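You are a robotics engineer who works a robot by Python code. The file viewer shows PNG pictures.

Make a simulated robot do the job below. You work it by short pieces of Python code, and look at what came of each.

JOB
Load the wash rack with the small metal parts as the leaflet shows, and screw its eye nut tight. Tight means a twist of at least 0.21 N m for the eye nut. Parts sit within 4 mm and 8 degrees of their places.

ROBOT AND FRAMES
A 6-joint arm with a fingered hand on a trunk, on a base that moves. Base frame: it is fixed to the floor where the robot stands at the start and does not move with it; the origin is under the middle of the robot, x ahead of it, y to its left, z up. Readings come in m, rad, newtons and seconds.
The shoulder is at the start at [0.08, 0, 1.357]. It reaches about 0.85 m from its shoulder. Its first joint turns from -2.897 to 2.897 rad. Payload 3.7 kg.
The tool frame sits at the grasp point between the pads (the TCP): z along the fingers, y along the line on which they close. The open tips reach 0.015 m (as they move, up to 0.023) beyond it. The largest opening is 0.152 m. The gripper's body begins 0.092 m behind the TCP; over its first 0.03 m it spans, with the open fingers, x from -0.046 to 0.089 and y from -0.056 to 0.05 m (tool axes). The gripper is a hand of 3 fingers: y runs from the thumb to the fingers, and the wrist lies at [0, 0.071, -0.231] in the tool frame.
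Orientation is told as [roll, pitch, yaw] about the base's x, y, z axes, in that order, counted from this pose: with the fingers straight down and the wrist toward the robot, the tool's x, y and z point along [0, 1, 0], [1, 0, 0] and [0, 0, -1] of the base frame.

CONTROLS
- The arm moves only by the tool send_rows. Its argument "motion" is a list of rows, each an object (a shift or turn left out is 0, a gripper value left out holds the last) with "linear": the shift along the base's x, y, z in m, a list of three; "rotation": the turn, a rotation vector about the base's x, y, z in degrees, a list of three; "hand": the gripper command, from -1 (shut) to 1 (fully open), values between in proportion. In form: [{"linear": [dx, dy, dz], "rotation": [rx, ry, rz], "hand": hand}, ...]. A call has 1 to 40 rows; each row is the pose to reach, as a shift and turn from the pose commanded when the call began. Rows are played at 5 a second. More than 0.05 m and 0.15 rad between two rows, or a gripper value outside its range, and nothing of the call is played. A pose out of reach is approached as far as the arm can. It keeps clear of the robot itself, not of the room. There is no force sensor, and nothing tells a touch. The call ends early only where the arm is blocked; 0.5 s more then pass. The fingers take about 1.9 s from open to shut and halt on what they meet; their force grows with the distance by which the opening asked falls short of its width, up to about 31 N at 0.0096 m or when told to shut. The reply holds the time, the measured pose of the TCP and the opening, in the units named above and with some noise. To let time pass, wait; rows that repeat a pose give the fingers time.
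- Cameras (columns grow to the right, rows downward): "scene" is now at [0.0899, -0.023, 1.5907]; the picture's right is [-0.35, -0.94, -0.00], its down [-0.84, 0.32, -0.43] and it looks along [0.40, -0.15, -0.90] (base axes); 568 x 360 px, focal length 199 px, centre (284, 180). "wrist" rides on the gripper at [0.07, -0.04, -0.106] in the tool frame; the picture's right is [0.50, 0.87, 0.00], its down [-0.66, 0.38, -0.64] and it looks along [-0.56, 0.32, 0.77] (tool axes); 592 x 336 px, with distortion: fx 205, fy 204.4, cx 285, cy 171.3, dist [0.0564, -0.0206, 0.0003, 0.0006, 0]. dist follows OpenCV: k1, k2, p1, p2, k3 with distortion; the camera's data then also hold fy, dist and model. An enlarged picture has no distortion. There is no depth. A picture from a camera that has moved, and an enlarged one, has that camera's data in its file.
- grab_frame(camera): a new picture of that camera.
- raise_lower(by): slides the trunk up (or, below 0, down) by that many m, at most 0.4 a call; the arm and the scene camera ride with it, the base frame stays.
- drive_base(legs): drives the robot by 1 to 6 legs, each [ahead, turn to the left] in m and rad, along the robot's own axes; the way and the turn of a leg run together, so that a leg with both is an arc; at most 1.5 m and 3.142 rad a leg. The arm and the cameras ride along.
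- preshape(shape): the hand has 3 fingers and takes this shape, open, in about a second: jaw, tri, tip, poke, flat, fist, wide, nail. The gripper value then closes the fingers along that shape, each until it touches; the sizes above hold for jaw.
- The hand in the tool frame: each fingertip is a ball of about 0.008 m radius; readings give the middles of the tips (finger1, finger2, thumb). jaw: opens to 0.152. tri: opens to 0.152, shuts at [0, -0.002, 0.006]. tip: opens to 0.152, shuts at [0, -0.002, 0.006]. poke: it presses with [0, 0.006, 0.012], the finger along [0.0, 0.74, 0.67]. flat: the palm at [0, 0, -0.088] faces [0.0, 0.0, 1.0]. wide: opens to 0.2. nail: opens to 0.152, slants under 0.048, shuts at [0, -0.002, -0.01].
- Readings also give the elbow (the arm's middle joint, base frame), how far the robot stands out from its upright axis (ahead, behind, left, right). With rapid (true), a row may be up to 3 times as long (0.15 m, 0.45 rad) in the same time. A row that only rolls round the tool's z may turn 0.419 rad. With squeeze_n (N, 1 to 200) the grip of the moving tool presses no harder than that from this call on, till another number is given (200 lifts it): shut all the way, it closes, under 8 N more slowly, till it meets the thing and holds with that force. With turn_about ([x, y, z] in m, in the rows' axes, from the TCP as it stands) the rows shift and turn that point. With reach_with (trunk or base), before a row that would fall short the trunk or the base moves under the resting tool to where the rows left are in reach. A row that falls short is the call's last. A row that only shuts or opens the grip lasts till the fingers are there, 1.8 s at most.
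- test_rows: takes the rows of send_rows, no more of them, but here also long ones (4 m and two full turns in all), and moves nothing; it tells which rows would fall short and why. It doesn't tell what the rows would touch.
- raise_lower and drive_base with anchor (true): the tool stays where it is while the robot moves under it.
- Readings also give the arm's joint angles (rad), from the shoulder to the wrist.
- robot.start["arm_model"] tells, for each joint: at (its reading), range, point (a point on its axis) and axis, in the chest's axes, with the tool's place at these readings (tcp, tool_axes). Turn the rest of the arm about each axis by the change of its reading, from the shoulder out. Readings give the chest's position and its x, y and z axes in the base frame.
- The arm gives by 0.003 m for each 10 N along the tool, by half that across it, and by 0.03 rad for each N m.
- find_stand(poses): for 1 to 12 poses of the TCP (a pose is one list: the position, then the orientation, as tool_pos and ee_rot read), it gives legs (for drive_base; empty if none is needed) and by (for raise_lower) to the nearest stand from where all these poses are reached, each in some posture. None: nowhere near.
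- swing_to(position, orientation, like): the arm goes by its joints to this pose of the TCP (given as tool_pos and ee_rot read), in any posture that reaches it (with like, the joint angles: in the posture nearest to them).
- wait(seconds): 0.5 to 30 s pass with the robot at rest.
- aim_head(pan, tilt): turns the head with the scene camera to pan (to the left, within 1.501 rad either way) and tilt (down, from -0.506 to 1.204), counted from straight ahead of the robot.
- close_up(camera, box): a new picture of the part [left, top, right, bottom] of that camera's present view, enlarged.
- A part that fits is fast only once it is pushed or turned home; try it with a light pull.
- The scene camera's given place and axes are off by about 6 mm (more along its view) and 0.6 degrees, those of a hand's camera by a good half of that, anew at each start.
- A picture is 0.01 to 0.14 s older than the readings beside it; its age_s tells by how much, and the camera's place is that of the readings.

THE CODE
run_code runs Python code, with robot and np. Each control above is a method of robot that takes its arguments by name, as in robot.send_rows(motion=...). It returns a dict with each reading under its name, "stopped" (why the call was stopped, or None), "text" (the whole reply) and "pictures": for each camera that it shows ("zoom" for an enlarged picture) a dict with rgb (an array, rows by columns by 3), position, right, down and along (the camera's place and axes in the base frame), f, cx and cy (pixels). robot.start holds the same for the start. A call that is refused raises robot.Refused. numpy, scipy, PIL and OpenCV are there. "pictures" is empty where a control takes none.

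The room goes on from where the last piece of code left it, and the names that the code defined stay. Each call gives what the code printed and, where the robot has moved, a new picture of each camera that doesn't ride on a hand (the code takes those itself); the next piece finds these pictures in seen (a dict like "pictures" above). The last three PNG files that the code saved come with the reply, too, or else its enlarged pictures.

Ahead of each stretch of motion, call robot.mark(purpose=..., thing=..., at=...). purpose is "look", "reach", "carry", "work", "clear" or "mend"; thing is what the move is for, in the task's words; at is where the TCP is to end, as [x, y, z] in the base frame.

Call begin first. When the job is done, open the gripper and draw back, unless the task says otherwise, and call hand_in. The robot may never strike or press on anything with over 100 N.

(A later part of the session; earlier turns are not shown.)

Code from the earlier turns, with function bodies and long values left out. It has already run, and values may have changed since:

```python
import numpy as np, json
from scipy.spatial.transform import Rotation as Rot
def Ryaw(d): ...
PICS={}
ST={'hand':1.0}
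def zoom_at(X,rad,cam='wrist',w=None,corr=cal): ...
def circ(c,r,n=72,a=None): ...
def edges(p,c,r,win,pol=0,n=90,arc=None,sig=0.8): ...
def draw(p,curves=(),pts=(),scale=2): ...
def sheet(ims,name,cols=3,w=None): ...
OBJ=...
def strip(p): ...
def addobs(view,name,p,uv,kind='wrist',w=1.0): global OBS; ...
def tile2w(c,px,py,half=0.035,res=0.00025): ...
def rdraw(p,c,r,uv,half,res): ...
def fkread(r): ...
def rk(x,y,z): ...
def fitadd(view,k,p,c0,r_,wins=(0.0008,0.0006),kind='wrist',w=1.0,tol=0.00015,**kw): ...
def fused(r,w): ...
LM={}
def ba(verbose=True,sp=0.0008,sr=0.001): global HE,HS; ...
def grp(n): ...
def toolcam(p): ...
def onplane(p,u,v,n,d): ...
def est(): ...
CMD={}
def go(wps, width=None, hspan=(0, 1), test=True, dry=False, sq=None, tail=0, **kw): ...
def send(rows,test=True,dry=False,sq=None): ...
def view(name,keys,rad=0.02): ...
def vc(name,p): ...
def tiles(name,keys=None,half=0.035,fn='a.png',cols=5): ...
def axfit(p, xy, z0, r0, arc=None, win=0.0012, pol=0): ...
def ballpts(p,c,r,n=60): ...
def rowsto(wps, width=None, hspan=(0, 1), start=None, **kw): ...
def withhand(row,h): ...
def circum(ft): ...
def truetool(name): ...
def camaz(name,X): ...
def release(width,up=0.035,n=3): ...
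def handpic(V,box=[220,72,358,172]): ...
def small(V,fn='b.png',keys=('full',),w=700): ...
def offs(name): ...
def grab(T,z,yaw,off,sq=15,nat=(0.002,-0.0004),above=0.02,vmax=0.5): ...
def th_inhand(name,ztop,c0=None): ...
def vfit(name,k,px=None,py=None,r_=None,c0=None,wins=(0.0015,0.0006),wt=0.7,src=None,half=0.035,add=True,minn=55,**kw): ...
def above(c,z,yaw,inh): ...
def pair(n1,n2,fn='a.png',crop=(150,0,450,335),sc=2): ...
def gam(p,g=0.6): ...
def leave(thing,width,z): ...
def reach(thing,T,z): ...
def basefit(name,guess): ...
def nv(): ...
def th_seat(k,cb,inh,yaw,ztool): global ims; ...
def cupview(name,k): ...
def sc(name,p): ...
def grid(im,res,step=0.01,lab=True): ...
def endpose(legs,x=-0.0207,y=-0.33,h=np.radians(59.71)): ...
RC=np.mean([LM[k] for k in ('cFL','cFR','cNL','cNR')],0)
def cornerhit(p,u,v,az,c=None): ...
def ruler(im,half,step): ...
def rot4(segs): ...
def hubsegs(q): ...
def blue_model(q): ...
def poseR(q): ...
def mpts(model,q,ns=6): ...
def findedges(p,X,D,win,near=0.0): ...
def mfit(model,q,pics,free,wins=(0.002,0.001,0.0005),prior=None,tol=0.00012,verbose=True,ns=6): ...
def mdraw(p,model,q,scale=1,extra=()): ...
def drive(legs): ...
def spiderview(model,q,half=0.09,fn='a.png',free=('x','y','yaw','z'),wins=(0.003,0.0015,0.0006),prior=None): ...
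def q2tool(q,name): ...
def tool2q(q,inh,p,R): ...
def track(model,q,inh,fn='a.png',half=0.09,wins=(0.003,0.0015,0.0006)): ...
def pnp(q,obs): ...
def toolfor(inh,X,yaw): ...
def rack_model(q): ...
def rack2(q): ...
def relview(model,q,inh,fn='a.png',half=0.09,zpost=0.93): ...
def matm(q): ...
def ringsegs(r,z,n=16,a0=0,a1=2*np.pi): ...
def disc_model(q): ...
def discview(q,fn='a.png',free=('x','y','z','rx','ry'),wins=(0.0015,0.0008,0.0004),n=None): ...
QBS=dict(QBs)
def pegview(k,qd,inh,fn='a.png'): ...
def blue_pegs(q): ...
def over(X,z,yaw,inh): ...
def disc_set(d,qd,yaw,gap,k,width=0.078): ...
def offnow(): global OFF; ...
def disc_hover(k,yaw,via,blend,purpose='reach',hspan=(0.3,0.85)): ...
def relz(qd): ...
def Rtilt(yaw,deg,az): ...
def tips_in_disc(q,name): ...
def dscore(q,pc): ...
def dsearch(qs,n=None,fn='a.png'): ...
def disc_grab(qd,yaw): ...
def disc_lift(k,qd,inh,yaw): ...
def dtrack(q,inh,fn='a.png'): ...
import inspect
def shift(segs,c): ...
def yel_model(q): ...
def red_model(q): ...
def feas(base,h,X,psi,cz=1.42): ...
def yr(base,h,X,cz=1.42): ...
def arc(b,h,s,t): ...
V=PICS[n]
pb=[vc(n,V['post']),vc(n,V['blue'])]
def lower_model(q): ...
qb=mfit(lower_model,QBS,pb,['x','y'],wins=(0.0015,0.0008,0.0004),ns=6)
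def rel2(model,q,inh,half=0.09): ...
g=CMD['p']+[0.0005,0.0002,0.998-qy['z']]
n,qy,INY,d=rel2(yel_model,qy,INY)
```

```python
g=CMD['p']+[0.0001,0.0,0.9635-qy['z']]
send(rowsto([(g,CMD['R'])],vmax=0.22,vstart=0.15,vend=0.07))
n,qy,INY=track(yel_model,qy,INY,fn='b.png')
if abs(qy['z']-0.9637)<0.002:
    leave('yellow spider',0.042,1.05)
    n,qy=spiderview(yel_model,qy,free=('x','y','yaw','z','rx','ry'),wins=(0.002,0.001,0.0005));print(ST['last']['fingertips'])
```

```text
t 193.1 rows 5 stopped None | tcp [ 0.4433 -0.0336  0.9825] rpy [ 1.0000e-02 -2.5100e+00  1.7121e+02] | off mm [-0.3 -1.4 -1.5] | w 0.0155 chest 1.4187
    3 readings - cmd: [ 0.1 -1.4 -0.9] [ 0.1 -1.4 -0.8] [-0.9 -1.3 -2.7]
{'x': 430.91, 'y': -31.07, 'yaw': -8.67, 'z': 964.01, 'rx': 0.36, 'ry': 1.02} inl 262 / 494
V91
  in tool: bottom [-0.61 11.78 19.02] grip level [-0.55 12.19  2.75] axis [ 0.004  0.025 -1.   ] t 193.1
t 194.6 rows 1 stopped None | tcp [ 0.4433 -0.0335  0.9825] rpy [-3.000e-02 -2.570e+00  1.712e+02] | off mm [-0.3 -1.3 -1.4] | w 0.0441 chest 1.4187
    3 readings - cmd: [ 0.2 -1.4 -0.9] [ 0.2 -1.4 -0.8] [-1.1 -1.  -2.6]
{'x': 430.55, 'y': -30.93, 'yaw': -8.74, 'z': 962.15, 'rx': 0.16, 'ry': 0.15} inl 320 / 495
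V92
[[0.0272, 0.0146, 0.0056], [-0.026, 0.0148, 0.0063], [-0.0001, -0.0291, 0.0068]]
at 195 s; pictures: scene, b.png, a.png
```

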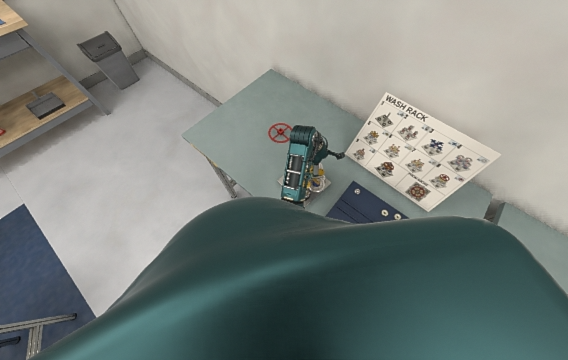

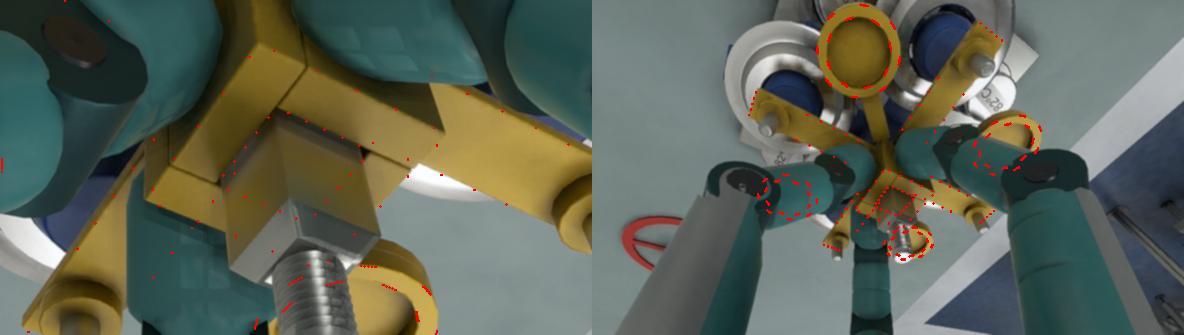

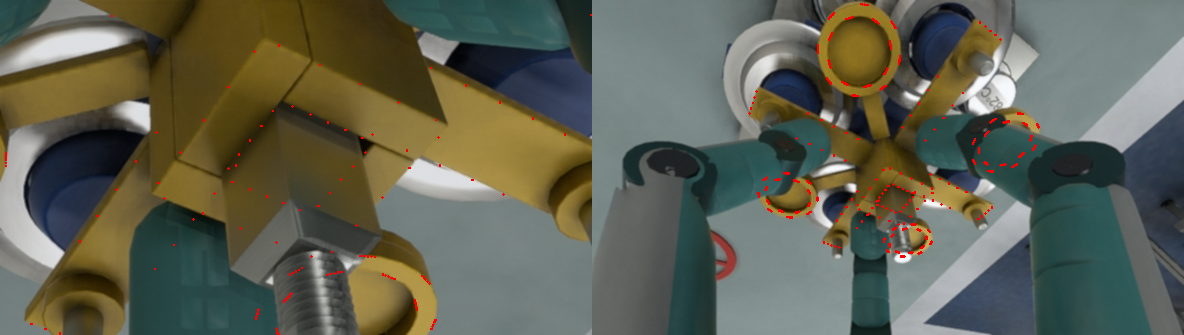

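```python
QYS=dict(qy);nY=n;V=PICS[n]
Rq=poseR(qy);c=np.array([qy['x'],qy['y'],qy['z']])
for k in range(4):
    X=c+Rq@Rot.from_euler('z',k*np.pi/2).apply([0.061,0,0.012]);V['pin%d'%k]=zoom_at(X,0.02,w=V['full'])
def pin_model(q):
    c=np.array([q['rp'],0,0])
    return rot4(shift(ringsegs(q['rt'],q['hp'],8),c)+shift(ringsegs(q['rcol'],q['hcol'],10),c))
qp=dict(qy);qp.update(rp=0.0605,rt=0.0018,hp=0.02,rcol=0.0068,hcol=0.006)
pp=[vc(n,V['pin%d'%k]) for k in range(4) if V['pin%d'%k]]
sheet([mdraw(p,pin_model,qp) for p in pp],'a.png',cols=2,w=800)
```

```text
at 195 s; pictures: a.png
```

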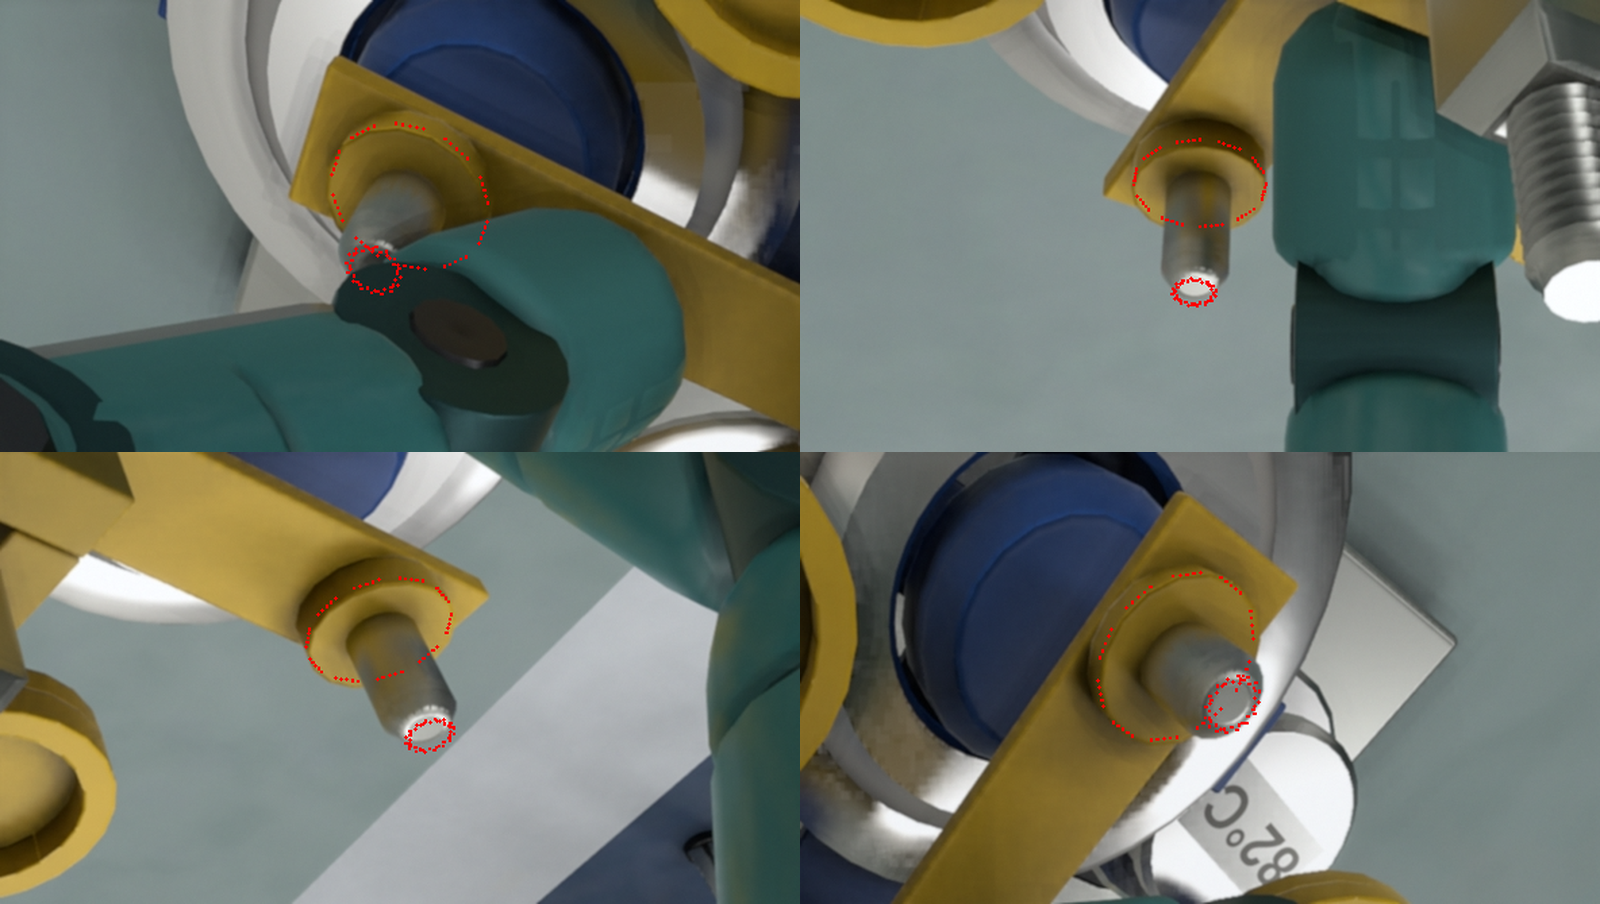

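```python
qp['hp']=0.019;qp['rcol']=0.007
qp=mfit(pin_model,qp,pp,['x','y','rp','hp','rt','rcol','hcol'],wins=(0.0008,0.0005),ns=2)
print({k:[kk for kk in v if kk[:3] in('rin','cap','nut')] for k,v in PICS.items() if any(kk[:3] in('rin','cap','nut') for kk in v)})
print({k:np.round(v,4) for k,v in LM.items()})
ims=[]
for key in ['ring1','ring2','ring3','ring4','cap1','cap2','cap3','cap4']:
    c=[(np.linalg.norm(np.array(v[key]['position'])-LM[key]),k) for k,v in PICS.items() if key in v and v[key] is not None]
    if c:
        k=min(c)[1];print(key,k,round(min(c)[0],3));ims.append(PICS[k][key]['rgb'])
sheet(ims,'a.png',cols=3)
```

```text
{'x': 473.68, 'y': -98.52, 'rp': 1.37, 'hp': 118.95, 'rt': -0.0, 'rcol': 0.18, 'hcol': 118.61} inl 37 / 78
{'V3': ['cap1', 'ring3'], 'V4': ['cap1', 'ring3', 'ring2'], 'V7': ['ring1', 'ring2', 'cap2'], 'V8': ['ring1', 'ring2'], 'V13': ['ring3', 'cap4', 'cap2'], 'V14': ['cap2'], 'V21': ['ring3', 'cap4'], 'V22': ['cap4'], 'V2': ['cap1'], 'V1': ['ring1', 'ring2', 'ring3', 'ring4', 'cap1', 'cap2', 'cap3', 'cap4', 'nut'], 'V47': ['cap1'], 'V49': ['cap1']}
{'cFL': array([0.4867, 0.0084, 0.8874]), 'cFR': array([ 0.4719, -0.0865,  0.8874]), 'cNL': array([0.3917, 0.0233, 0.8874]), 'cNR': array([ 0.3772, -0.0716,  0.8874]), 'cap1': array([ 0.5378, -0.2376,  0.8833]), 'cap2': array([ 0.445 , -0.4342,  0.8833]), 'cap3': array([ 0.356 , -0.5227,  0.8833]), 'cap4': array([ 0.3132, -0.4434,  0.8833]), 'd1': array([ 0.444 , -0.2459,  0.8893]), 'd2': array([ 0.4419, -0.3307,  0.8893]), 'd3': array([ 0.4378, -0.5004,  0.8893]), 'ring1': array([ 0.5406, -0.4201,  0.8785]), 'ring2': array([ 0.5228, -0.3722,  0.8785]), 'ring3': array([ 0.327 , -0.3325,  0.8785]), 'ring4': array([ 0.3028, -0.497 ,  0.8857]), 'stud': array([ 0.4316, -0.0318,  1.0228]), 'thA':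 array([ 0.5224, -0.2933,  0.9188]), 'thB': array([ 0.5181, -0.483 ,  0.9188]), 'thC': array([ 0.3948, -0.4165,  0.9188]), 'thD': array([ 0.323 , -0.39  ,  0.9188]), 'thE': array([ 0.5149, -0.3171,  0.9188]), 'thF': array([ 0.5139, -0.3201,  0.9197])}
ring1 V8 0.207
ring2 V4 0.152
ring3 V21 0.229
ring4 V1 0.358
cap1 V49 0.167
cap2 V14 0.169
cap3 V1 0.38
cap4 V22 0.144
at 195 s; pictures: a.png
```

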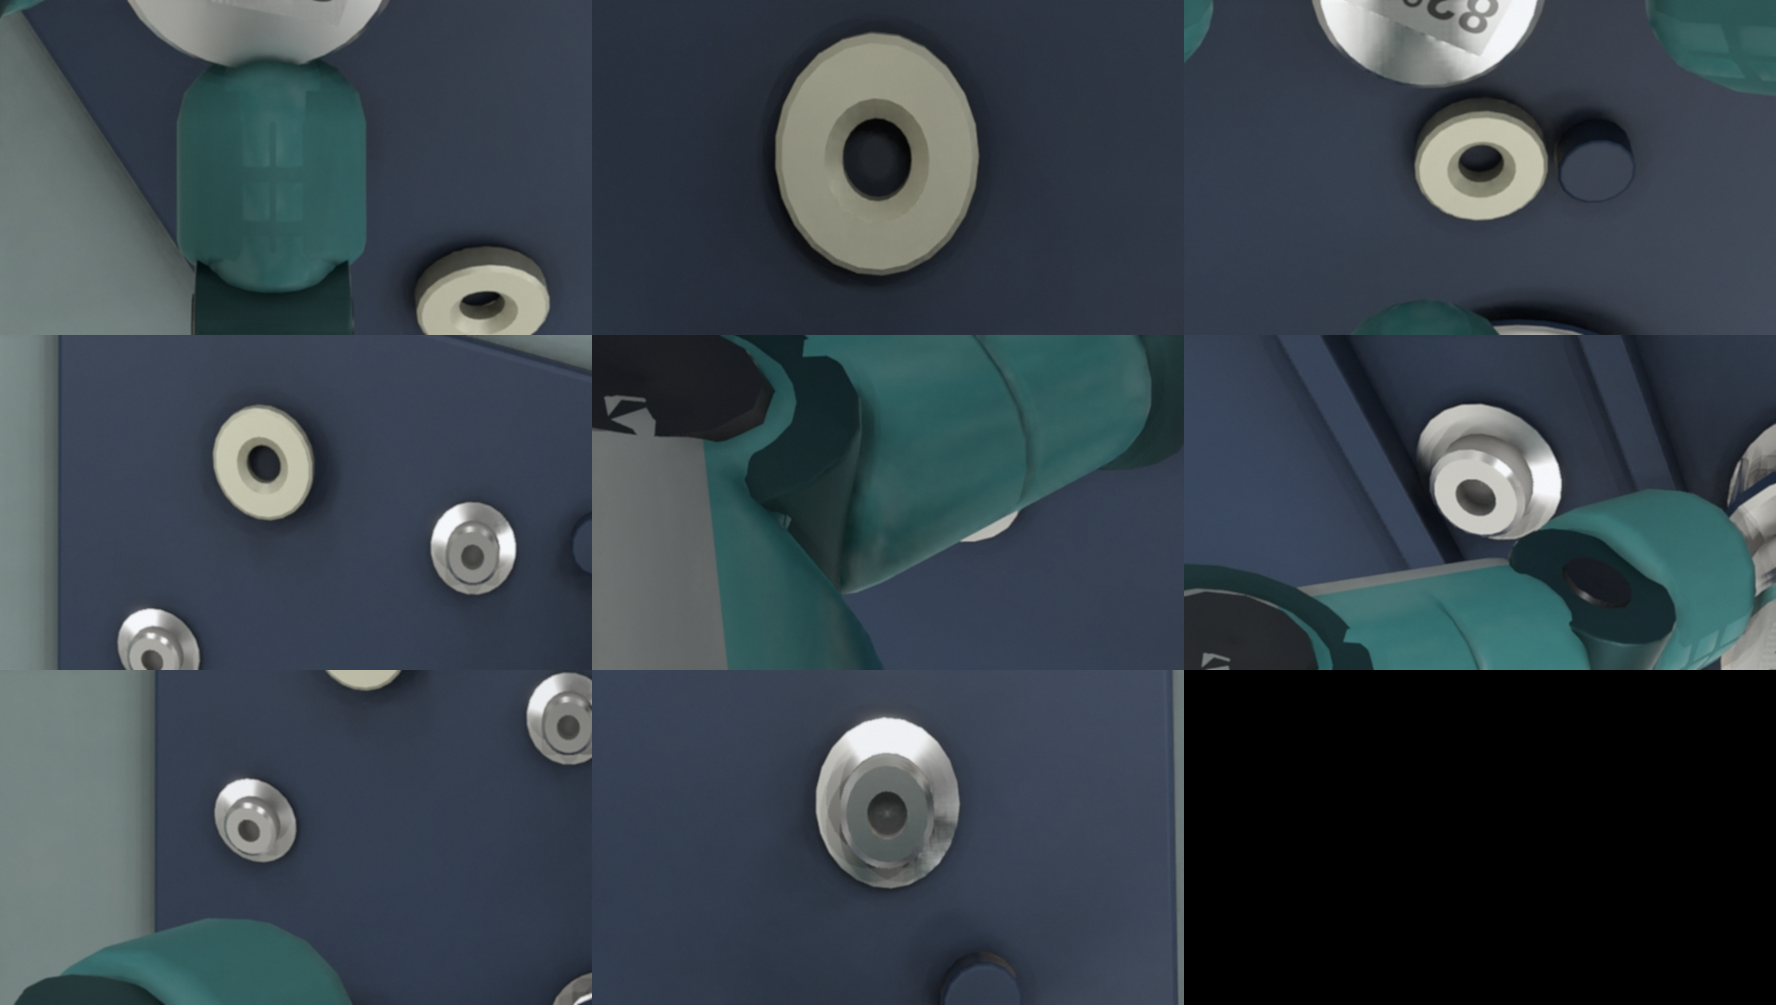

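```python
qp=dict(qy);qp.update(rp=0.0605,rt=0.0017,hp=0.019,rcol=0.007,hcol=0.006)
qp=mfit(pin_model,qp,pp[1:],['x','y','rp','hp','rt','rcol'],wins=(0.0007,0.0004),ns=2,prior={'x':(qy['x'],0.0003),'y':(qy['y'],0.0003),'rp':(0.0605,0.0005),'hp':(0.019,0.0005),'rt':(0.0017,0.0002),'rcol':(0.007,0.0002)})
sheet([mdraw(p,pin_model,qp) for p in pp],'a.png',cols=2,w=600)
b1=np.array([0.0166,-0.2618]);h1=np.radians(59.07)
for k in ['ring1','ring2','ring3','ring4','cap1','cap2','cap3','cap4']: print(k,yr(b1,h1,[*LM[k][:2],0.882]),yr(b1,h1,[*LM[k][:2],0.92]))
for nm,r,a0 in (('pin',0.0605,-8.8),('cup',0.0564,36.2)):
    for k in range(4):
        a=np.radians(a0+90*k);X=[RC[0]+r*np.cos(a),RC[1]+r*np.sin(a)];print(nm,a0+90*k,yr(b1,h1,[*X,0.98]),yr(b1,h1,[*X,1.005]),yr(b1,h1,[*X,1.045]))
```

```text
{'x': 430.06, 'y': -30.45, 'rp': 61.0, 'hp': 18.05, 'rt': 1.67, 'rcol': 6.84} inl 70 / 106
ring1 (78, 147) (60, 147)
ring2 (54, 150) (39, 150)
ring3 (57, 144) (66, 144)
ring4 (21, 120) (33, 120)
cap1 (57, 165) (57, 165)
cap2 (30, 141) (36, 138)
cap3 (15, 123) (24, 123)
cap4 (33, 126) (45, 126)
pin -8.8 (105, 189) (114, 189) (123, 186)
pin 81.2 (120, 201) (129, 198) (138, 198)
pin 171.2 (132, 198) (141, 198) (156, 195)
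pin 261.2 (117, 186) (126, 183) (138, 183)
cup 36.2 (111, 195) (117, 195) (129, 192)
cup 126.2 (129, 201) (138, 201) (150, 198)
cup 216.2 (126, 192) (135, 189) (150, 189)
cup 306.2 (111, 186) (117, 186) (129, 183)
at 195 s; pictures: a.png
```

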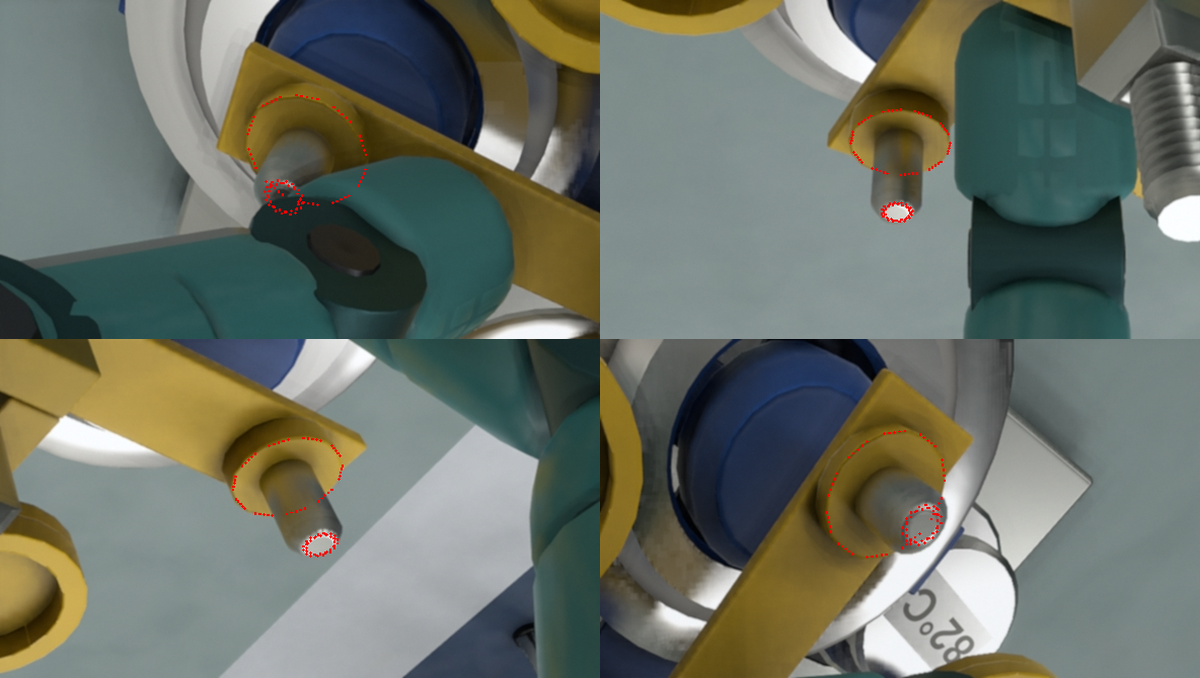

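```python
QYS.update(x=0.4307,y=-0.0309,z=0.9626,rx=0,ry=0,rp=0.0608,hp=0.0185,rt=0.0017,rcol=0.0069,hcol=0.006)
a=CMD['p'].copy()
robot.mark(purpose='clear',thing='yellow spider',at=[float(a[0]),float(a[1]),1.05])
r=go([((a[0]+0.002,a[1],1.058),171),((0.47,-0.15,1.04),158),((0.505,-0.30,0.975),143)],blend=[0.015,0.05],vstart=0.3)
reach('ring',LM['ring2'],0.88)
r=robot.preshape(shape='nail');ST['last']=r;ST['hand']=1.0;print(r['text'])
```

```text
t 197.3 rows 11 stopped None | tcp [ 0.5046 -0.303   0.9731] rpy [  0.37   0.32 143.2 ] | off mm [-0.4 -3.  -1.9] | w 0.0433 chest 1.4187
    3 readings - cmd: [-0.4 -3.5 -0.8] [ 0.5 -2.8 -2. ] [-1.2 -2.6 -3. ]
time_s: 198.2
tool_pos: [0.5055, -0.3025, 0.9729]
ee_rot: [0.008, 0.006, 2.502]
gripper_width: 0.1446
shape: nail
fingertips: [[0.0716, 0.0416, 0.0063], [-0.0723, 0.0424, 0.0068], [0.0, -0.0843, 0.0067]]
joint angles: [1.196, 0.344, 0.0, 1.719, -0.311, -1.424, -2.723]
elbow: [0.2044, -0.2194, 1.1104]
trunk travel left (down, up): [-0.78, 0.06]
robot x, y, heading: [0.0149, -0.2652, 1.035]
stands out: [0.304, 0.268, 0.304, 0.534]
chest position: [0.016, -0.2624, 1.419]
chest axes: [[0.5139, 0.8578, 0.0], [-0.8578, 0.5139, 0.0002], [0.0001, -0.0001, 1.0]]
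head pan, tilt: [-0.363, 1.122]
at 198 s; pictures: scene
```

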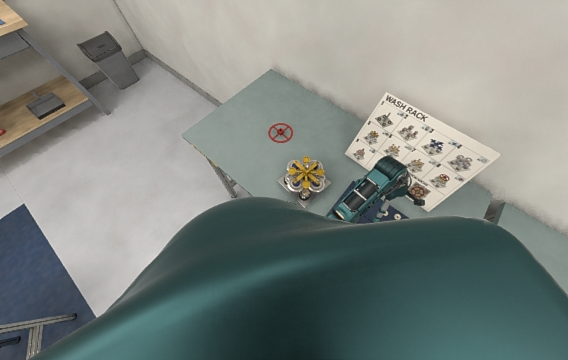

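```python
OBJ['nut']=np.array([0.305,-0.63,0.88])
n=nv();V=view(n,['ring1','ring2','ring3','ring4','cap1','cap2','cap3','cap4','nut']);nT=n
def ring_model(q): return ringsegs(0.0113,0.0063,20)+ringsegs(0.006,0.0063,10)
ims=[]
for k in V:
    if k=='full':continue
    X=LM.get(k,OBJ.get(k));ims.append(draw(vc(n,V[k]),[circ(X,0.0115 if k[0]=='r' else 0.006,24)],scale=1))
print(list(V));sheet([V['full']['rgb']]+ims,'a.png',cols=3)
```

```text
['full', 'ring2', 'ring3', 'cap1', 'cap4']
at 198 s; pictures: a.png
```

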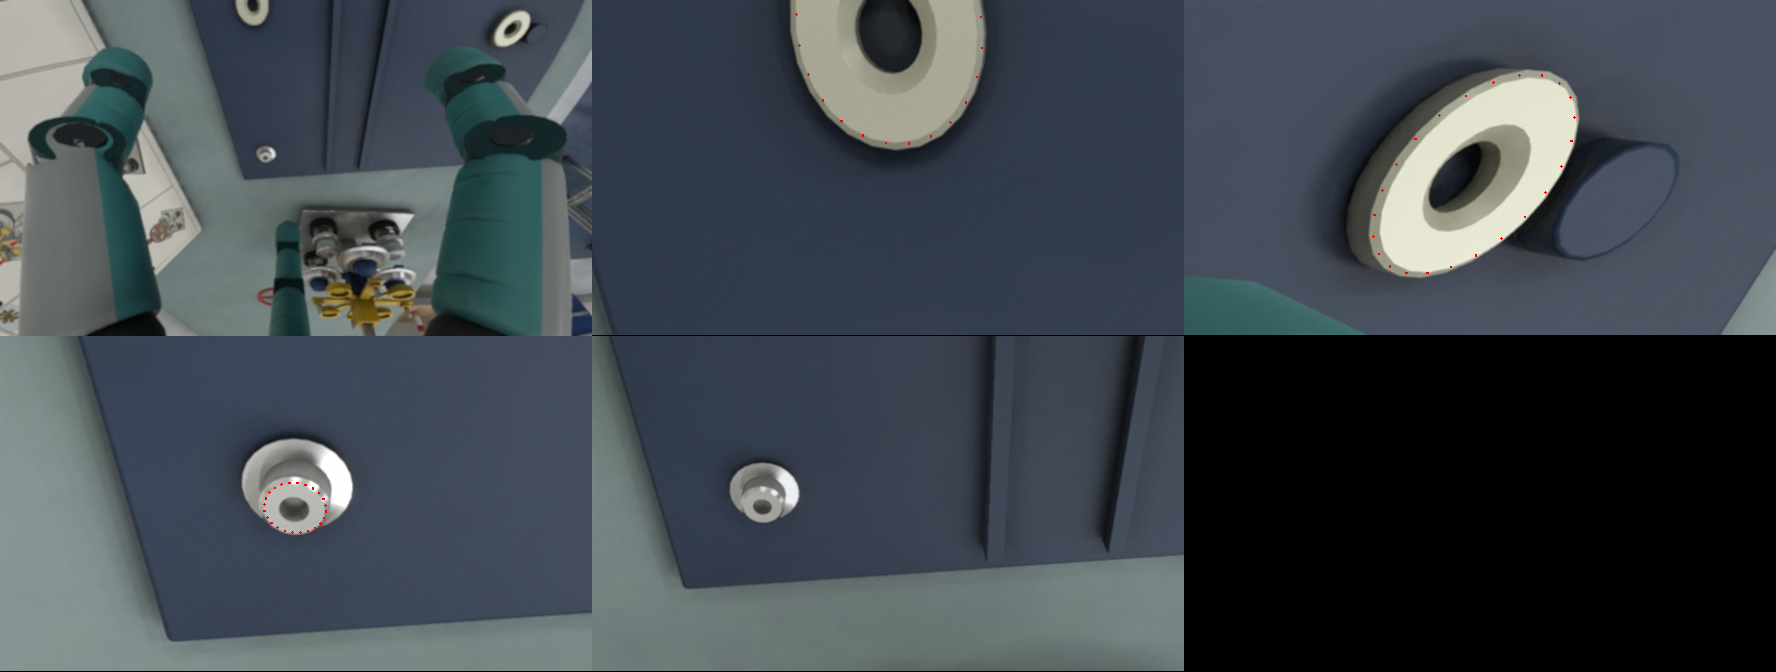

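```python
offnow()
yaw=141
T=over(LM['ring2'],0.902,yaw,np.array([0,-0.001,0]))
go([(T+[0,0,0.025],yaw),(T,yaw)],width=0.035,hspan=(0,0.9),vmax=0.5,vend=0.15,blend=0.02)
print(ST['last']['fingertips'],circum(ST['last']['fingertips']))
n=nv();V=view(n,['ring2']);handpic(V,box=[200,60,378,180])
sheet([V['full']['rgb'],V['hand']['rgb'],draw(vc(n,V['ring2']),[circ(LM['ring2'],0.0115,24)],scale=1)],'a.png',cols=2,w=900)
```

```text
t 200.0 rows 6 stopped None | tcp [ 0.5217 -0.3715  0.9022] rpy [  0.2    0.3  141.07] | off mm [-0.  -1.2 -2.2] | w 0.0515 chest 1.419
    3 readings - cmd: [ 0.5 -1.2 -0.3] [ 1.2 -1.  -2.7] [-1.6 -1.3 -3.6]
[[0.026, 0.0142, -0.0089], [-0.0249, 0.015, -0.0092], [0.0003, -0.0397, 0.0013]] (array([ 0.00021706, -0.00658346]), np.float64(0.033116645958812495))
at 201 s; pictures: scene, a.png
```

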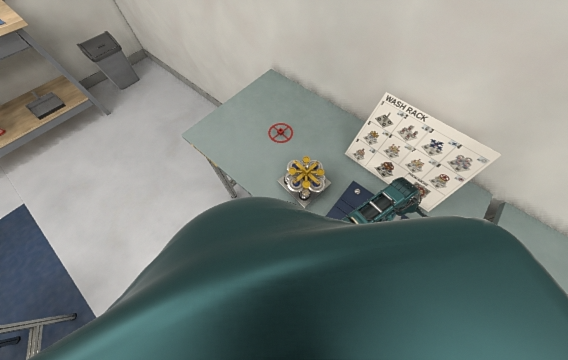

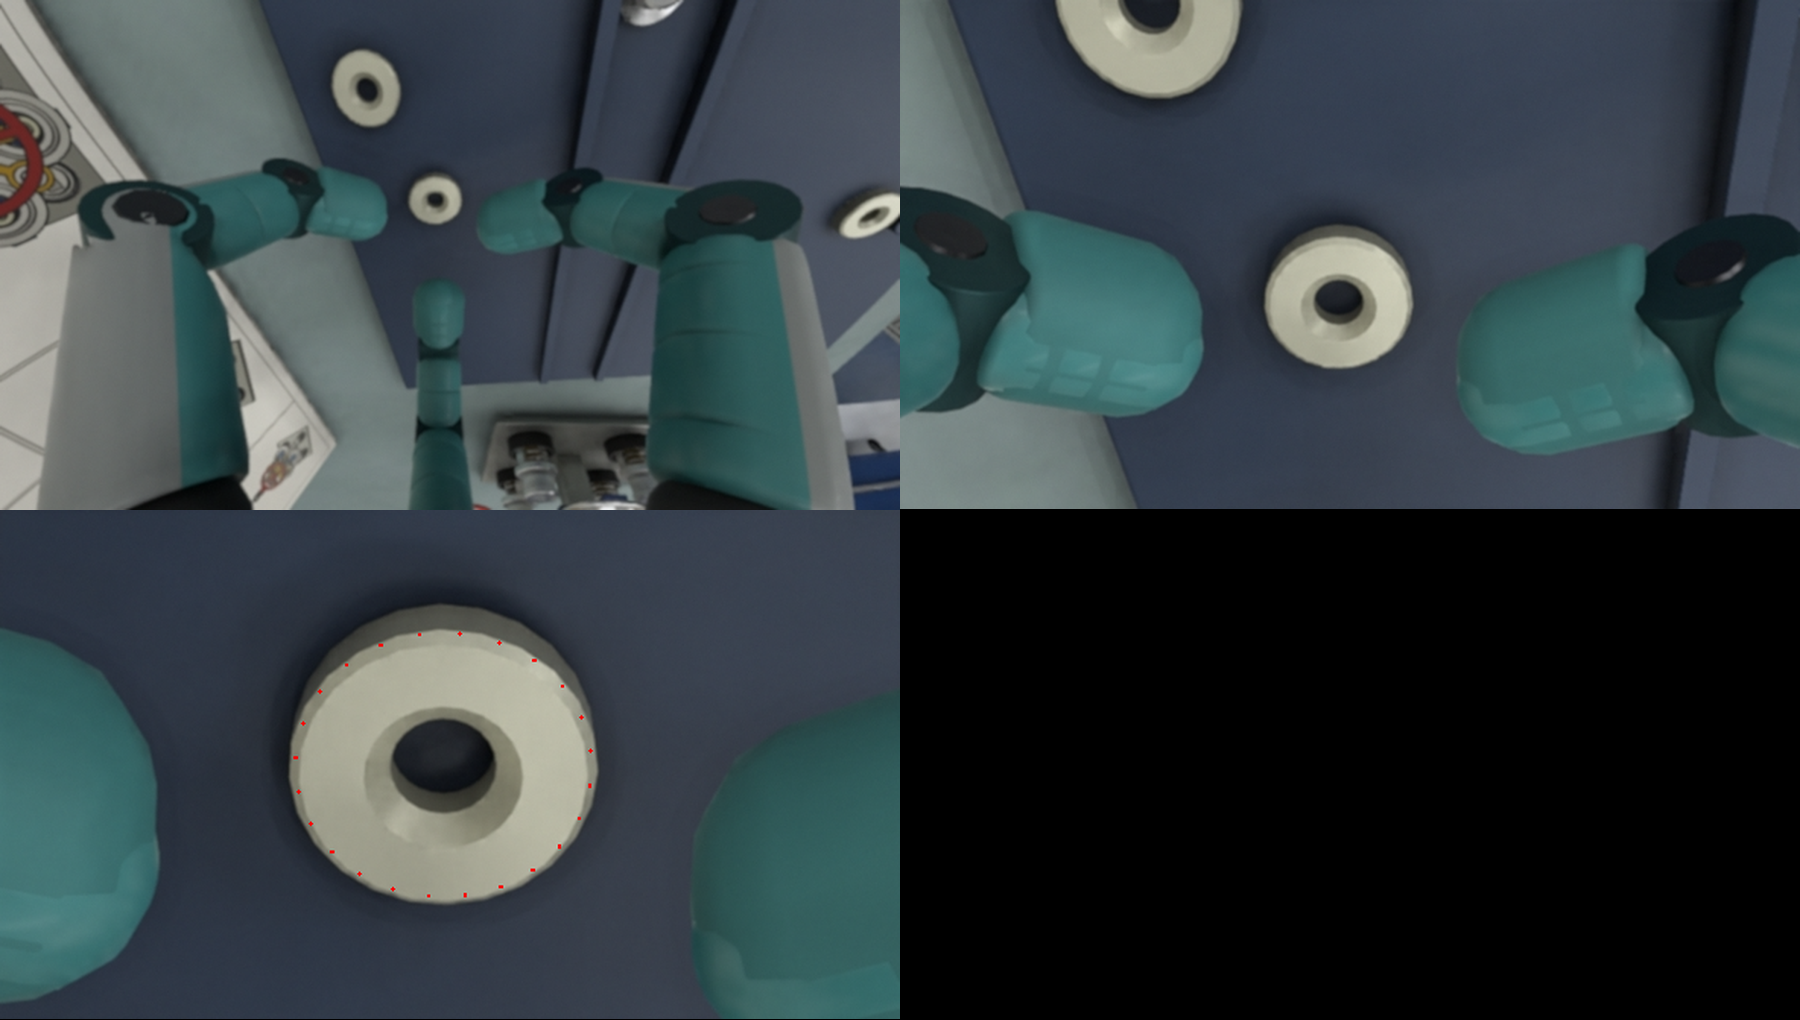

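```python
r=robot.grab_frame(camera='wrist');print([k for k in r if k!='pictures']);print(r['text'][:900])
```

```text
['stopped', 'text', 'taken']
taken
at 201 s; pictures: none, as the robot has not moved
```

```python
def ring_model(q): return ringsegs(q['ro'],q['h'],22)+ringsegs(q['ri'],q['h'],12)
QG=dict(x=LM['ring2'][0],y=LM['ring2'][1],z=0.873,yaw=0,rx=0,ry=0,ro=0.0111,ri=0.0061,h=0.0062)
pc=vc(n,V['ring2']);qg=mfit(ring_model,QG,[pc],['x','y','ro','ri'],wins=(0.001,0.0005,0.0003),ns=2,prior={'ro':(0.0111,0.0002),'ri':(0.0061,0.0002)})
QG.update(ro=qg['ro'],ri=qg['ri'])
off=offs(n);Tt=np.array([qg['x'],qg['y'],0.8745])-Ryaw(yaw)@np.array([0,-0.001,0])
g=Tt-off;print(g-CMD['p'])
send(rowsto([(g,yaw)],vmax=0.25,vstart=0.15,vend=0.08))
print(ST['last']['fingertips'],circum(ST['last']['fingertips']))
n=nv();V=view(n,['ring2']);handpic(V,box=[200,80,378,200])
tc=toolcam(V['hand'])
sheet([V['full']['rgb'],draw(tc,[ballpts(tc,np.array(f)-[0,0,0.0023],0.008) for f in ST['last']['fingertips']],scale=1)],'a.png',cols=2,w=900)
```

```text
{'x': 522.76, 'y': -372.29, 'ro': 11.81, 'ri': 5.99} inl 53 / 69
[ 0.00031158 -0.00016852 -0.02775796]
t 201.8 rows 4 stopped None | tcp [ 0.5211 -0.3728  0.8742] rpy [  0.23   0.33 141.09] | off mm [-0.9 -2.4 -2.4] | w 0.0344 chest 1.419
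    3 readings - cmd: [-0.4 -2.7 -2. ] [-0.4 -2.  -2.3] [-1.8 -2.3 -2.9]
[[0.0217, 0.0131, -0.0098], [-0.022, 0.013, -0.0101], [0.0, -0.0254, -0.0098]] (array([-1.20213298e-04,  3.32111315e-05]), np.float64(0.025433495231589876))
at 202 s; pictures: scene, a.png
```

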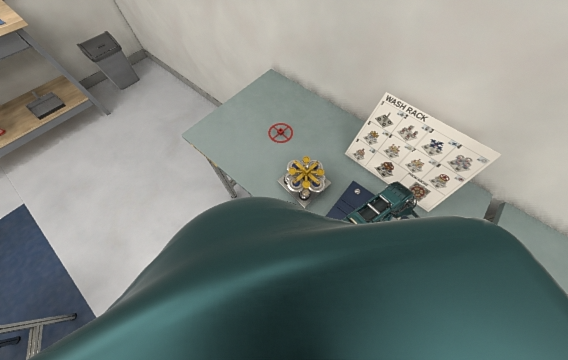

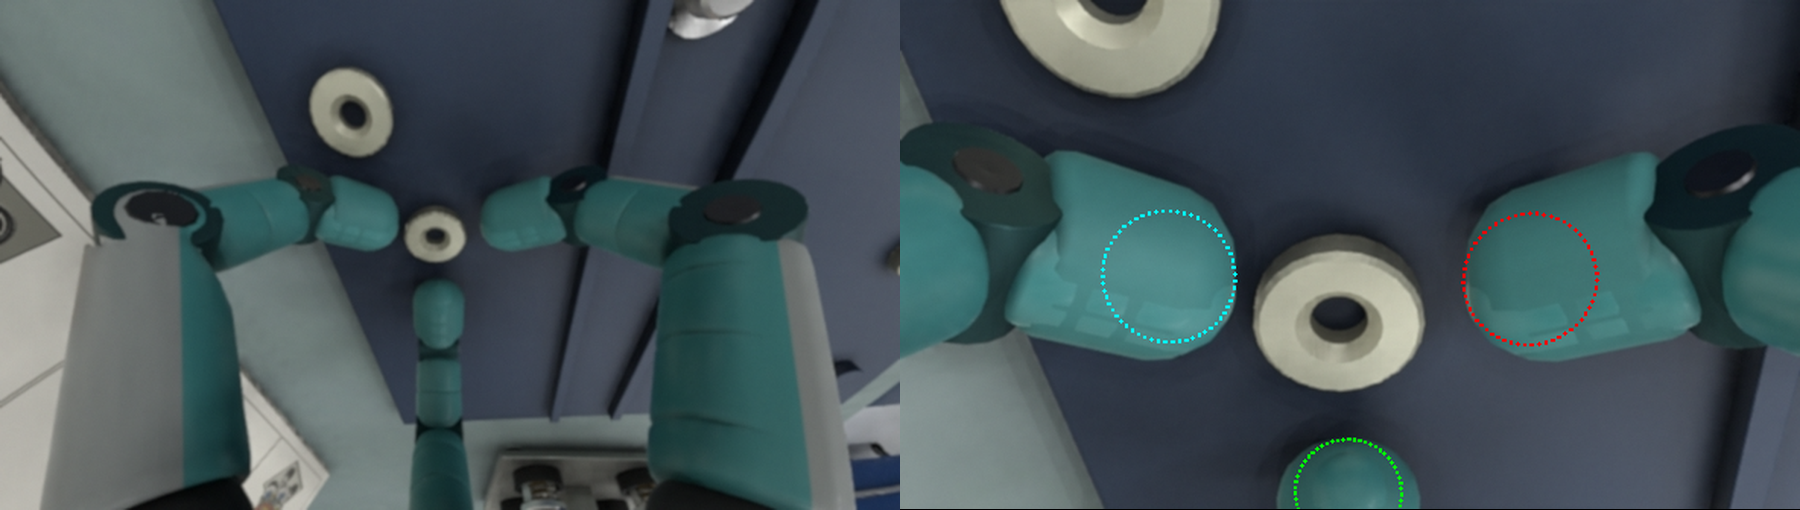

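```python
def ringview(q,fn='a.png',free=('x','y','z'),wins=(0.0015,0.0008,0.0004),model=None,rad=0.02,prior=None):
    model=model or ring_model
    n=nv();V=view(n,[]);V['part']=zoom_at([q['x'],q['y'],q['z']+q['h']],rad,w=V['full'])
    pc=vc(n,V['part']);q2=mfit(model,q,[pc],list(free),wins=wins,ns=2,prior=prior)
    sheet([draw(pc,[mpts(model,q2,1)[0]],scale=1),V['full']['rgb']],fn,cols=2,w=750);return n,q2
p,R=est();g=CMD['p']+np.array([0.0011,0.0004,0.8678-p[2]])
send(rowsto([(g,yaw)],vmax=0.08,vstart=0.08,vend=0.06));print(ST['last']['fingertips'])
send([{'linear':[0,0,0],'rotation':[0,0,0],'hand':-1.0}],sq=5,test=False)
print(ST['last']['fingertips'],circum(ST['last']['fingertips']))
n,qg=ringview(qg,free=('x','y'));ING=q2tool(qg,n);print((ING[0]*1000).round(1))
```

```text
t 202.6 rows 3 stopped None | tcp [ 0.5229 -0.3715  0.8682] rpy [  0.21   0.35 141.12] | off mm [-0.2 -1.4 -2. ] | w 0.0344 chest 1.419
    3 readings - cmd: [ 0.5 -1.1 -0.8] [-0.5 -1.6 -2.6] [-0.7 -1.4 -2.6]
[[0.0217, 0.0131, -0.0098], [-0.022, 0.013, -0.0101], [0.0, -0.0254, -0.0098]]
t 203.9 rows 1 stopped None | tcp [ 0.5228 -0.3715  0.869 ] rpy [  0.29   0.34 141.09] | off mm [-0.3 -1.4 -1.2] | w 0.0198 chest 1.419
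    3 readings - cmd: [ 0.3 -1.3 -0.3] [-0.2 -1.2 -1.2] [-0.9 -1.6 -2. ]
[[0.0147, 0.0089, -0.0095], [-0.0148, 0.0078, -0.0101], [0.0002, -0.018, -0.0107]] (array([ 0.00028704, -0.00068893]), np.float64(0.01731129137175736))
{'x': 523.16, 'y': -372.7} inl 25 / 46
[ 0.8 -1.1 -4. ]
at 204 s; pictures: scene, a.png
```

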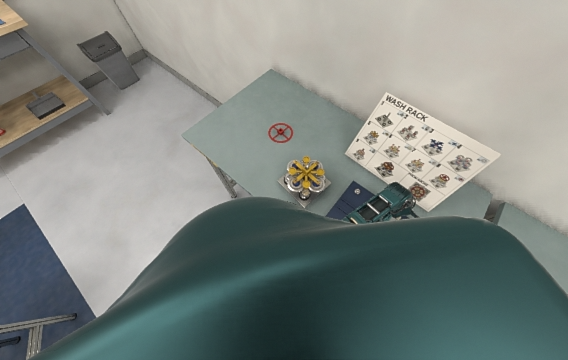

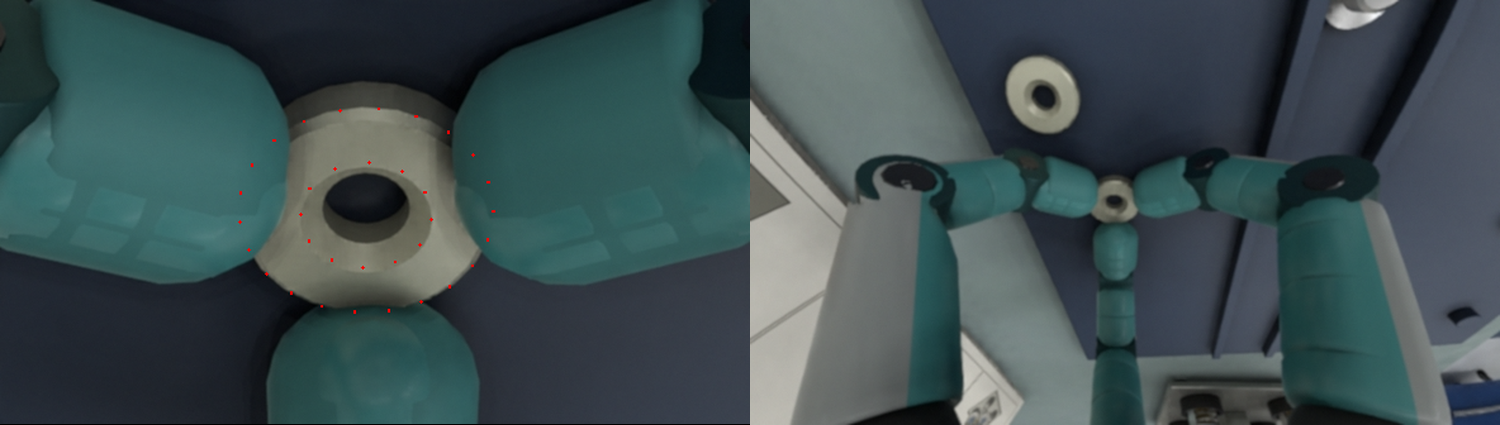

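```python
robot.mark(purpose='carry',thing='ring',at=[0.44,0.029,0.97])
send([{'linear':[0,0,z],'rotation':[0,0,0]} for z in (0.003,0.009,0.016)])
print(ST['last']['fingertips'],circum(ST['last']['fingertips']))
p,R=est();n,qg2=ringview(tool2q(qg,ING,p,R),free=('x','y','z'));I2=q2tool(qg2,n);print((I2[0]*1000).round(1))
```

```text
t 204.9 rows 3 stopped None | tcp [ 0.5234 -0.3714  0.8841] rpy [  0.28   0.37 141.09] | off mm [ 0.3 -1.3 -2.1] | w 0.0196 chest 1.419
    3 readings - cmd: [ 0.  -1.5 -1.8] [ 0.6 -1.2 -2.2] [ 0.4 -1.1 -2.2]
[[0.0147, 0.0089, -0.0095], [-0.0148, 0.0078, -0.0101], [0.0003, -0.0176, -0.0106]] (array([ 0.00027721, -0.00042516]), np.float64(0.017174852243056284))
{'x': 523.78, 'y': -372.62, 'z': 887.8} inl 25 / 40
[ 0.8 -1.1 -3.7]
at 205 s; pictures: scene, a.png
```

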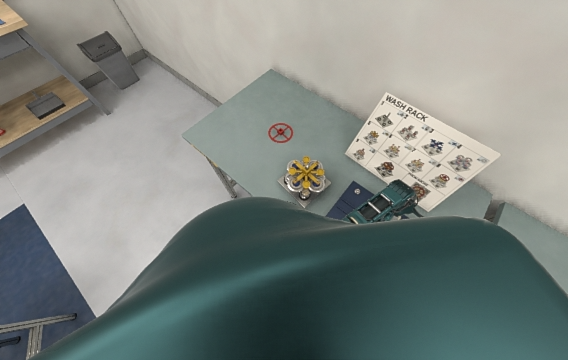

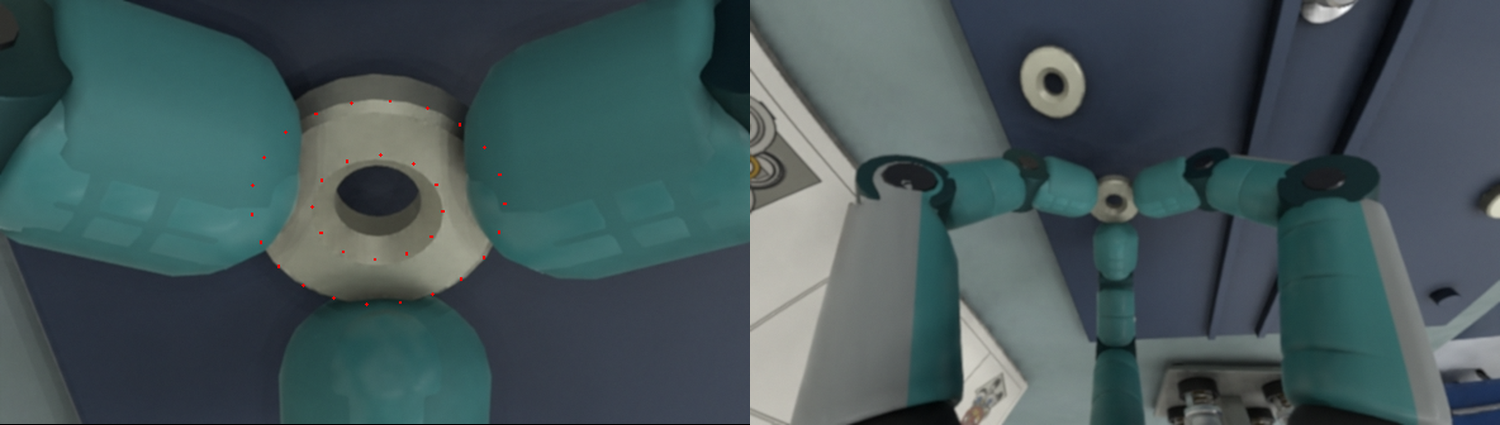

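```python
ING=(np.array([0.0008,-0.0011,-0.0039]),ING[1])
def pinpos(k,q=None):
    q=q or QYS;a=q['yaw']+'ENWS'.index(k)*np.pi/2
    return np.array([q['x']+q['rp']*np.cos(a),q['y']+q['rp']*np.sin(a),q['z']+q['hp']])
def yel_full(q): return yel_model(q)+pin_model(q)
def ringpin(k,qg,inh):
    p,R=est();n,q2=ringview(tool2q(qg,inh,p,R),free=('x','y','z'),prior={'z':(tool2q(qg,inh,p,R)['z'],0.0003)});i2=q2tool(q2,n);V=PICS[n]
    V['sp']=zoom_at([QYS['x'],QYS['y'],0.97],0.075,w=V['full']);V['near']=zoom_at(pinpos(k)-[0,0,0.012],0.04,w=V['full'])
    ps=[vc(n,V[kk]) for kk in ('sp','near') if V[kk] is not None]
    qs=mfit(yel_full,QYS,ps,['x','y'],wins=(0.002,0.001,0.0005),ns=3)
    P=pinpos(k,qs);d=np.array([P[0]-q2['x'],P[1]-q2['y'],0])
    print('in tool',(i2[0]*1000).round(1),'pin-ring mm',(d*1000).round(2),'ring bottom over pin top',round((q2['z']-P[2])*1000,1),ST['last']['fingertips'])
    pc=vc(n,V['part'])
    sheet([draw(pc,[mpts(ring_model,q2,1)[0],circ(P,0.0017,12),circ(P-[0,0,0.0125],0.0069,24)],scale=1)]+[draw(p_,[mpts(yel_full,qs,2)[0]],scale=1) for p_ in ps]+[V['full']['rgb']],'a.png',cols=2,w=750)
    return n,q2,i2,d
offnow();yaw=147
P=pinpos('N');T=over(P,P[2]+0.005,yaw,ING[0]);print(T)
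robot.mark(purpose='carry',thing='ring',at=[float(P[0]),float(P[1]),0.969])
a=CMD['p']
go([((0.515,-0.33,0.96),143),((0.475,-0.14,1.043),yaw),((T[0],T[1],1.043),yaw),(T,yaw)],blend=[0.05,0.05,0.022],vmax=0.75,vstart=0.25,vend=0.12)
n,qg,I2,d=ringpin('N',qg,ING)
```

```text
[0.43915642 0.03166332 0.9846    ]
t 208.9 rows 18 stopped None | tcp [0.4389 0.0304 0.9815] rpy [4.0000e-02 1.4000e-01 1.4708e+02] | off mm [-0.3 -1.3 -3.1] | w 0.0192 chest 1.419
    3 readings - cmd: [ 0.2 -1.5 -2.9] [ 0.1 -0.9 -2.4] [-1.2 -1.4 -4.1]
{'x': 439.75, 'y': 29.16, 'z': 985.37} inl 24 / 54
{'x': 430.91, 'y': -31.8} inl 137 / 365
in tool [ 0.6 -1.4 -3.9] pin-ring mm [ 0.4  -0.87  0.  ] ring bottom over pin top 4.3 [[0.0147, 0.0089, -0.0095], [-0.0138, 0.0081, -0.0096], [0.0003, -0.0176, -0.0106]]
at 209 s; pictures: scene, a.png
```

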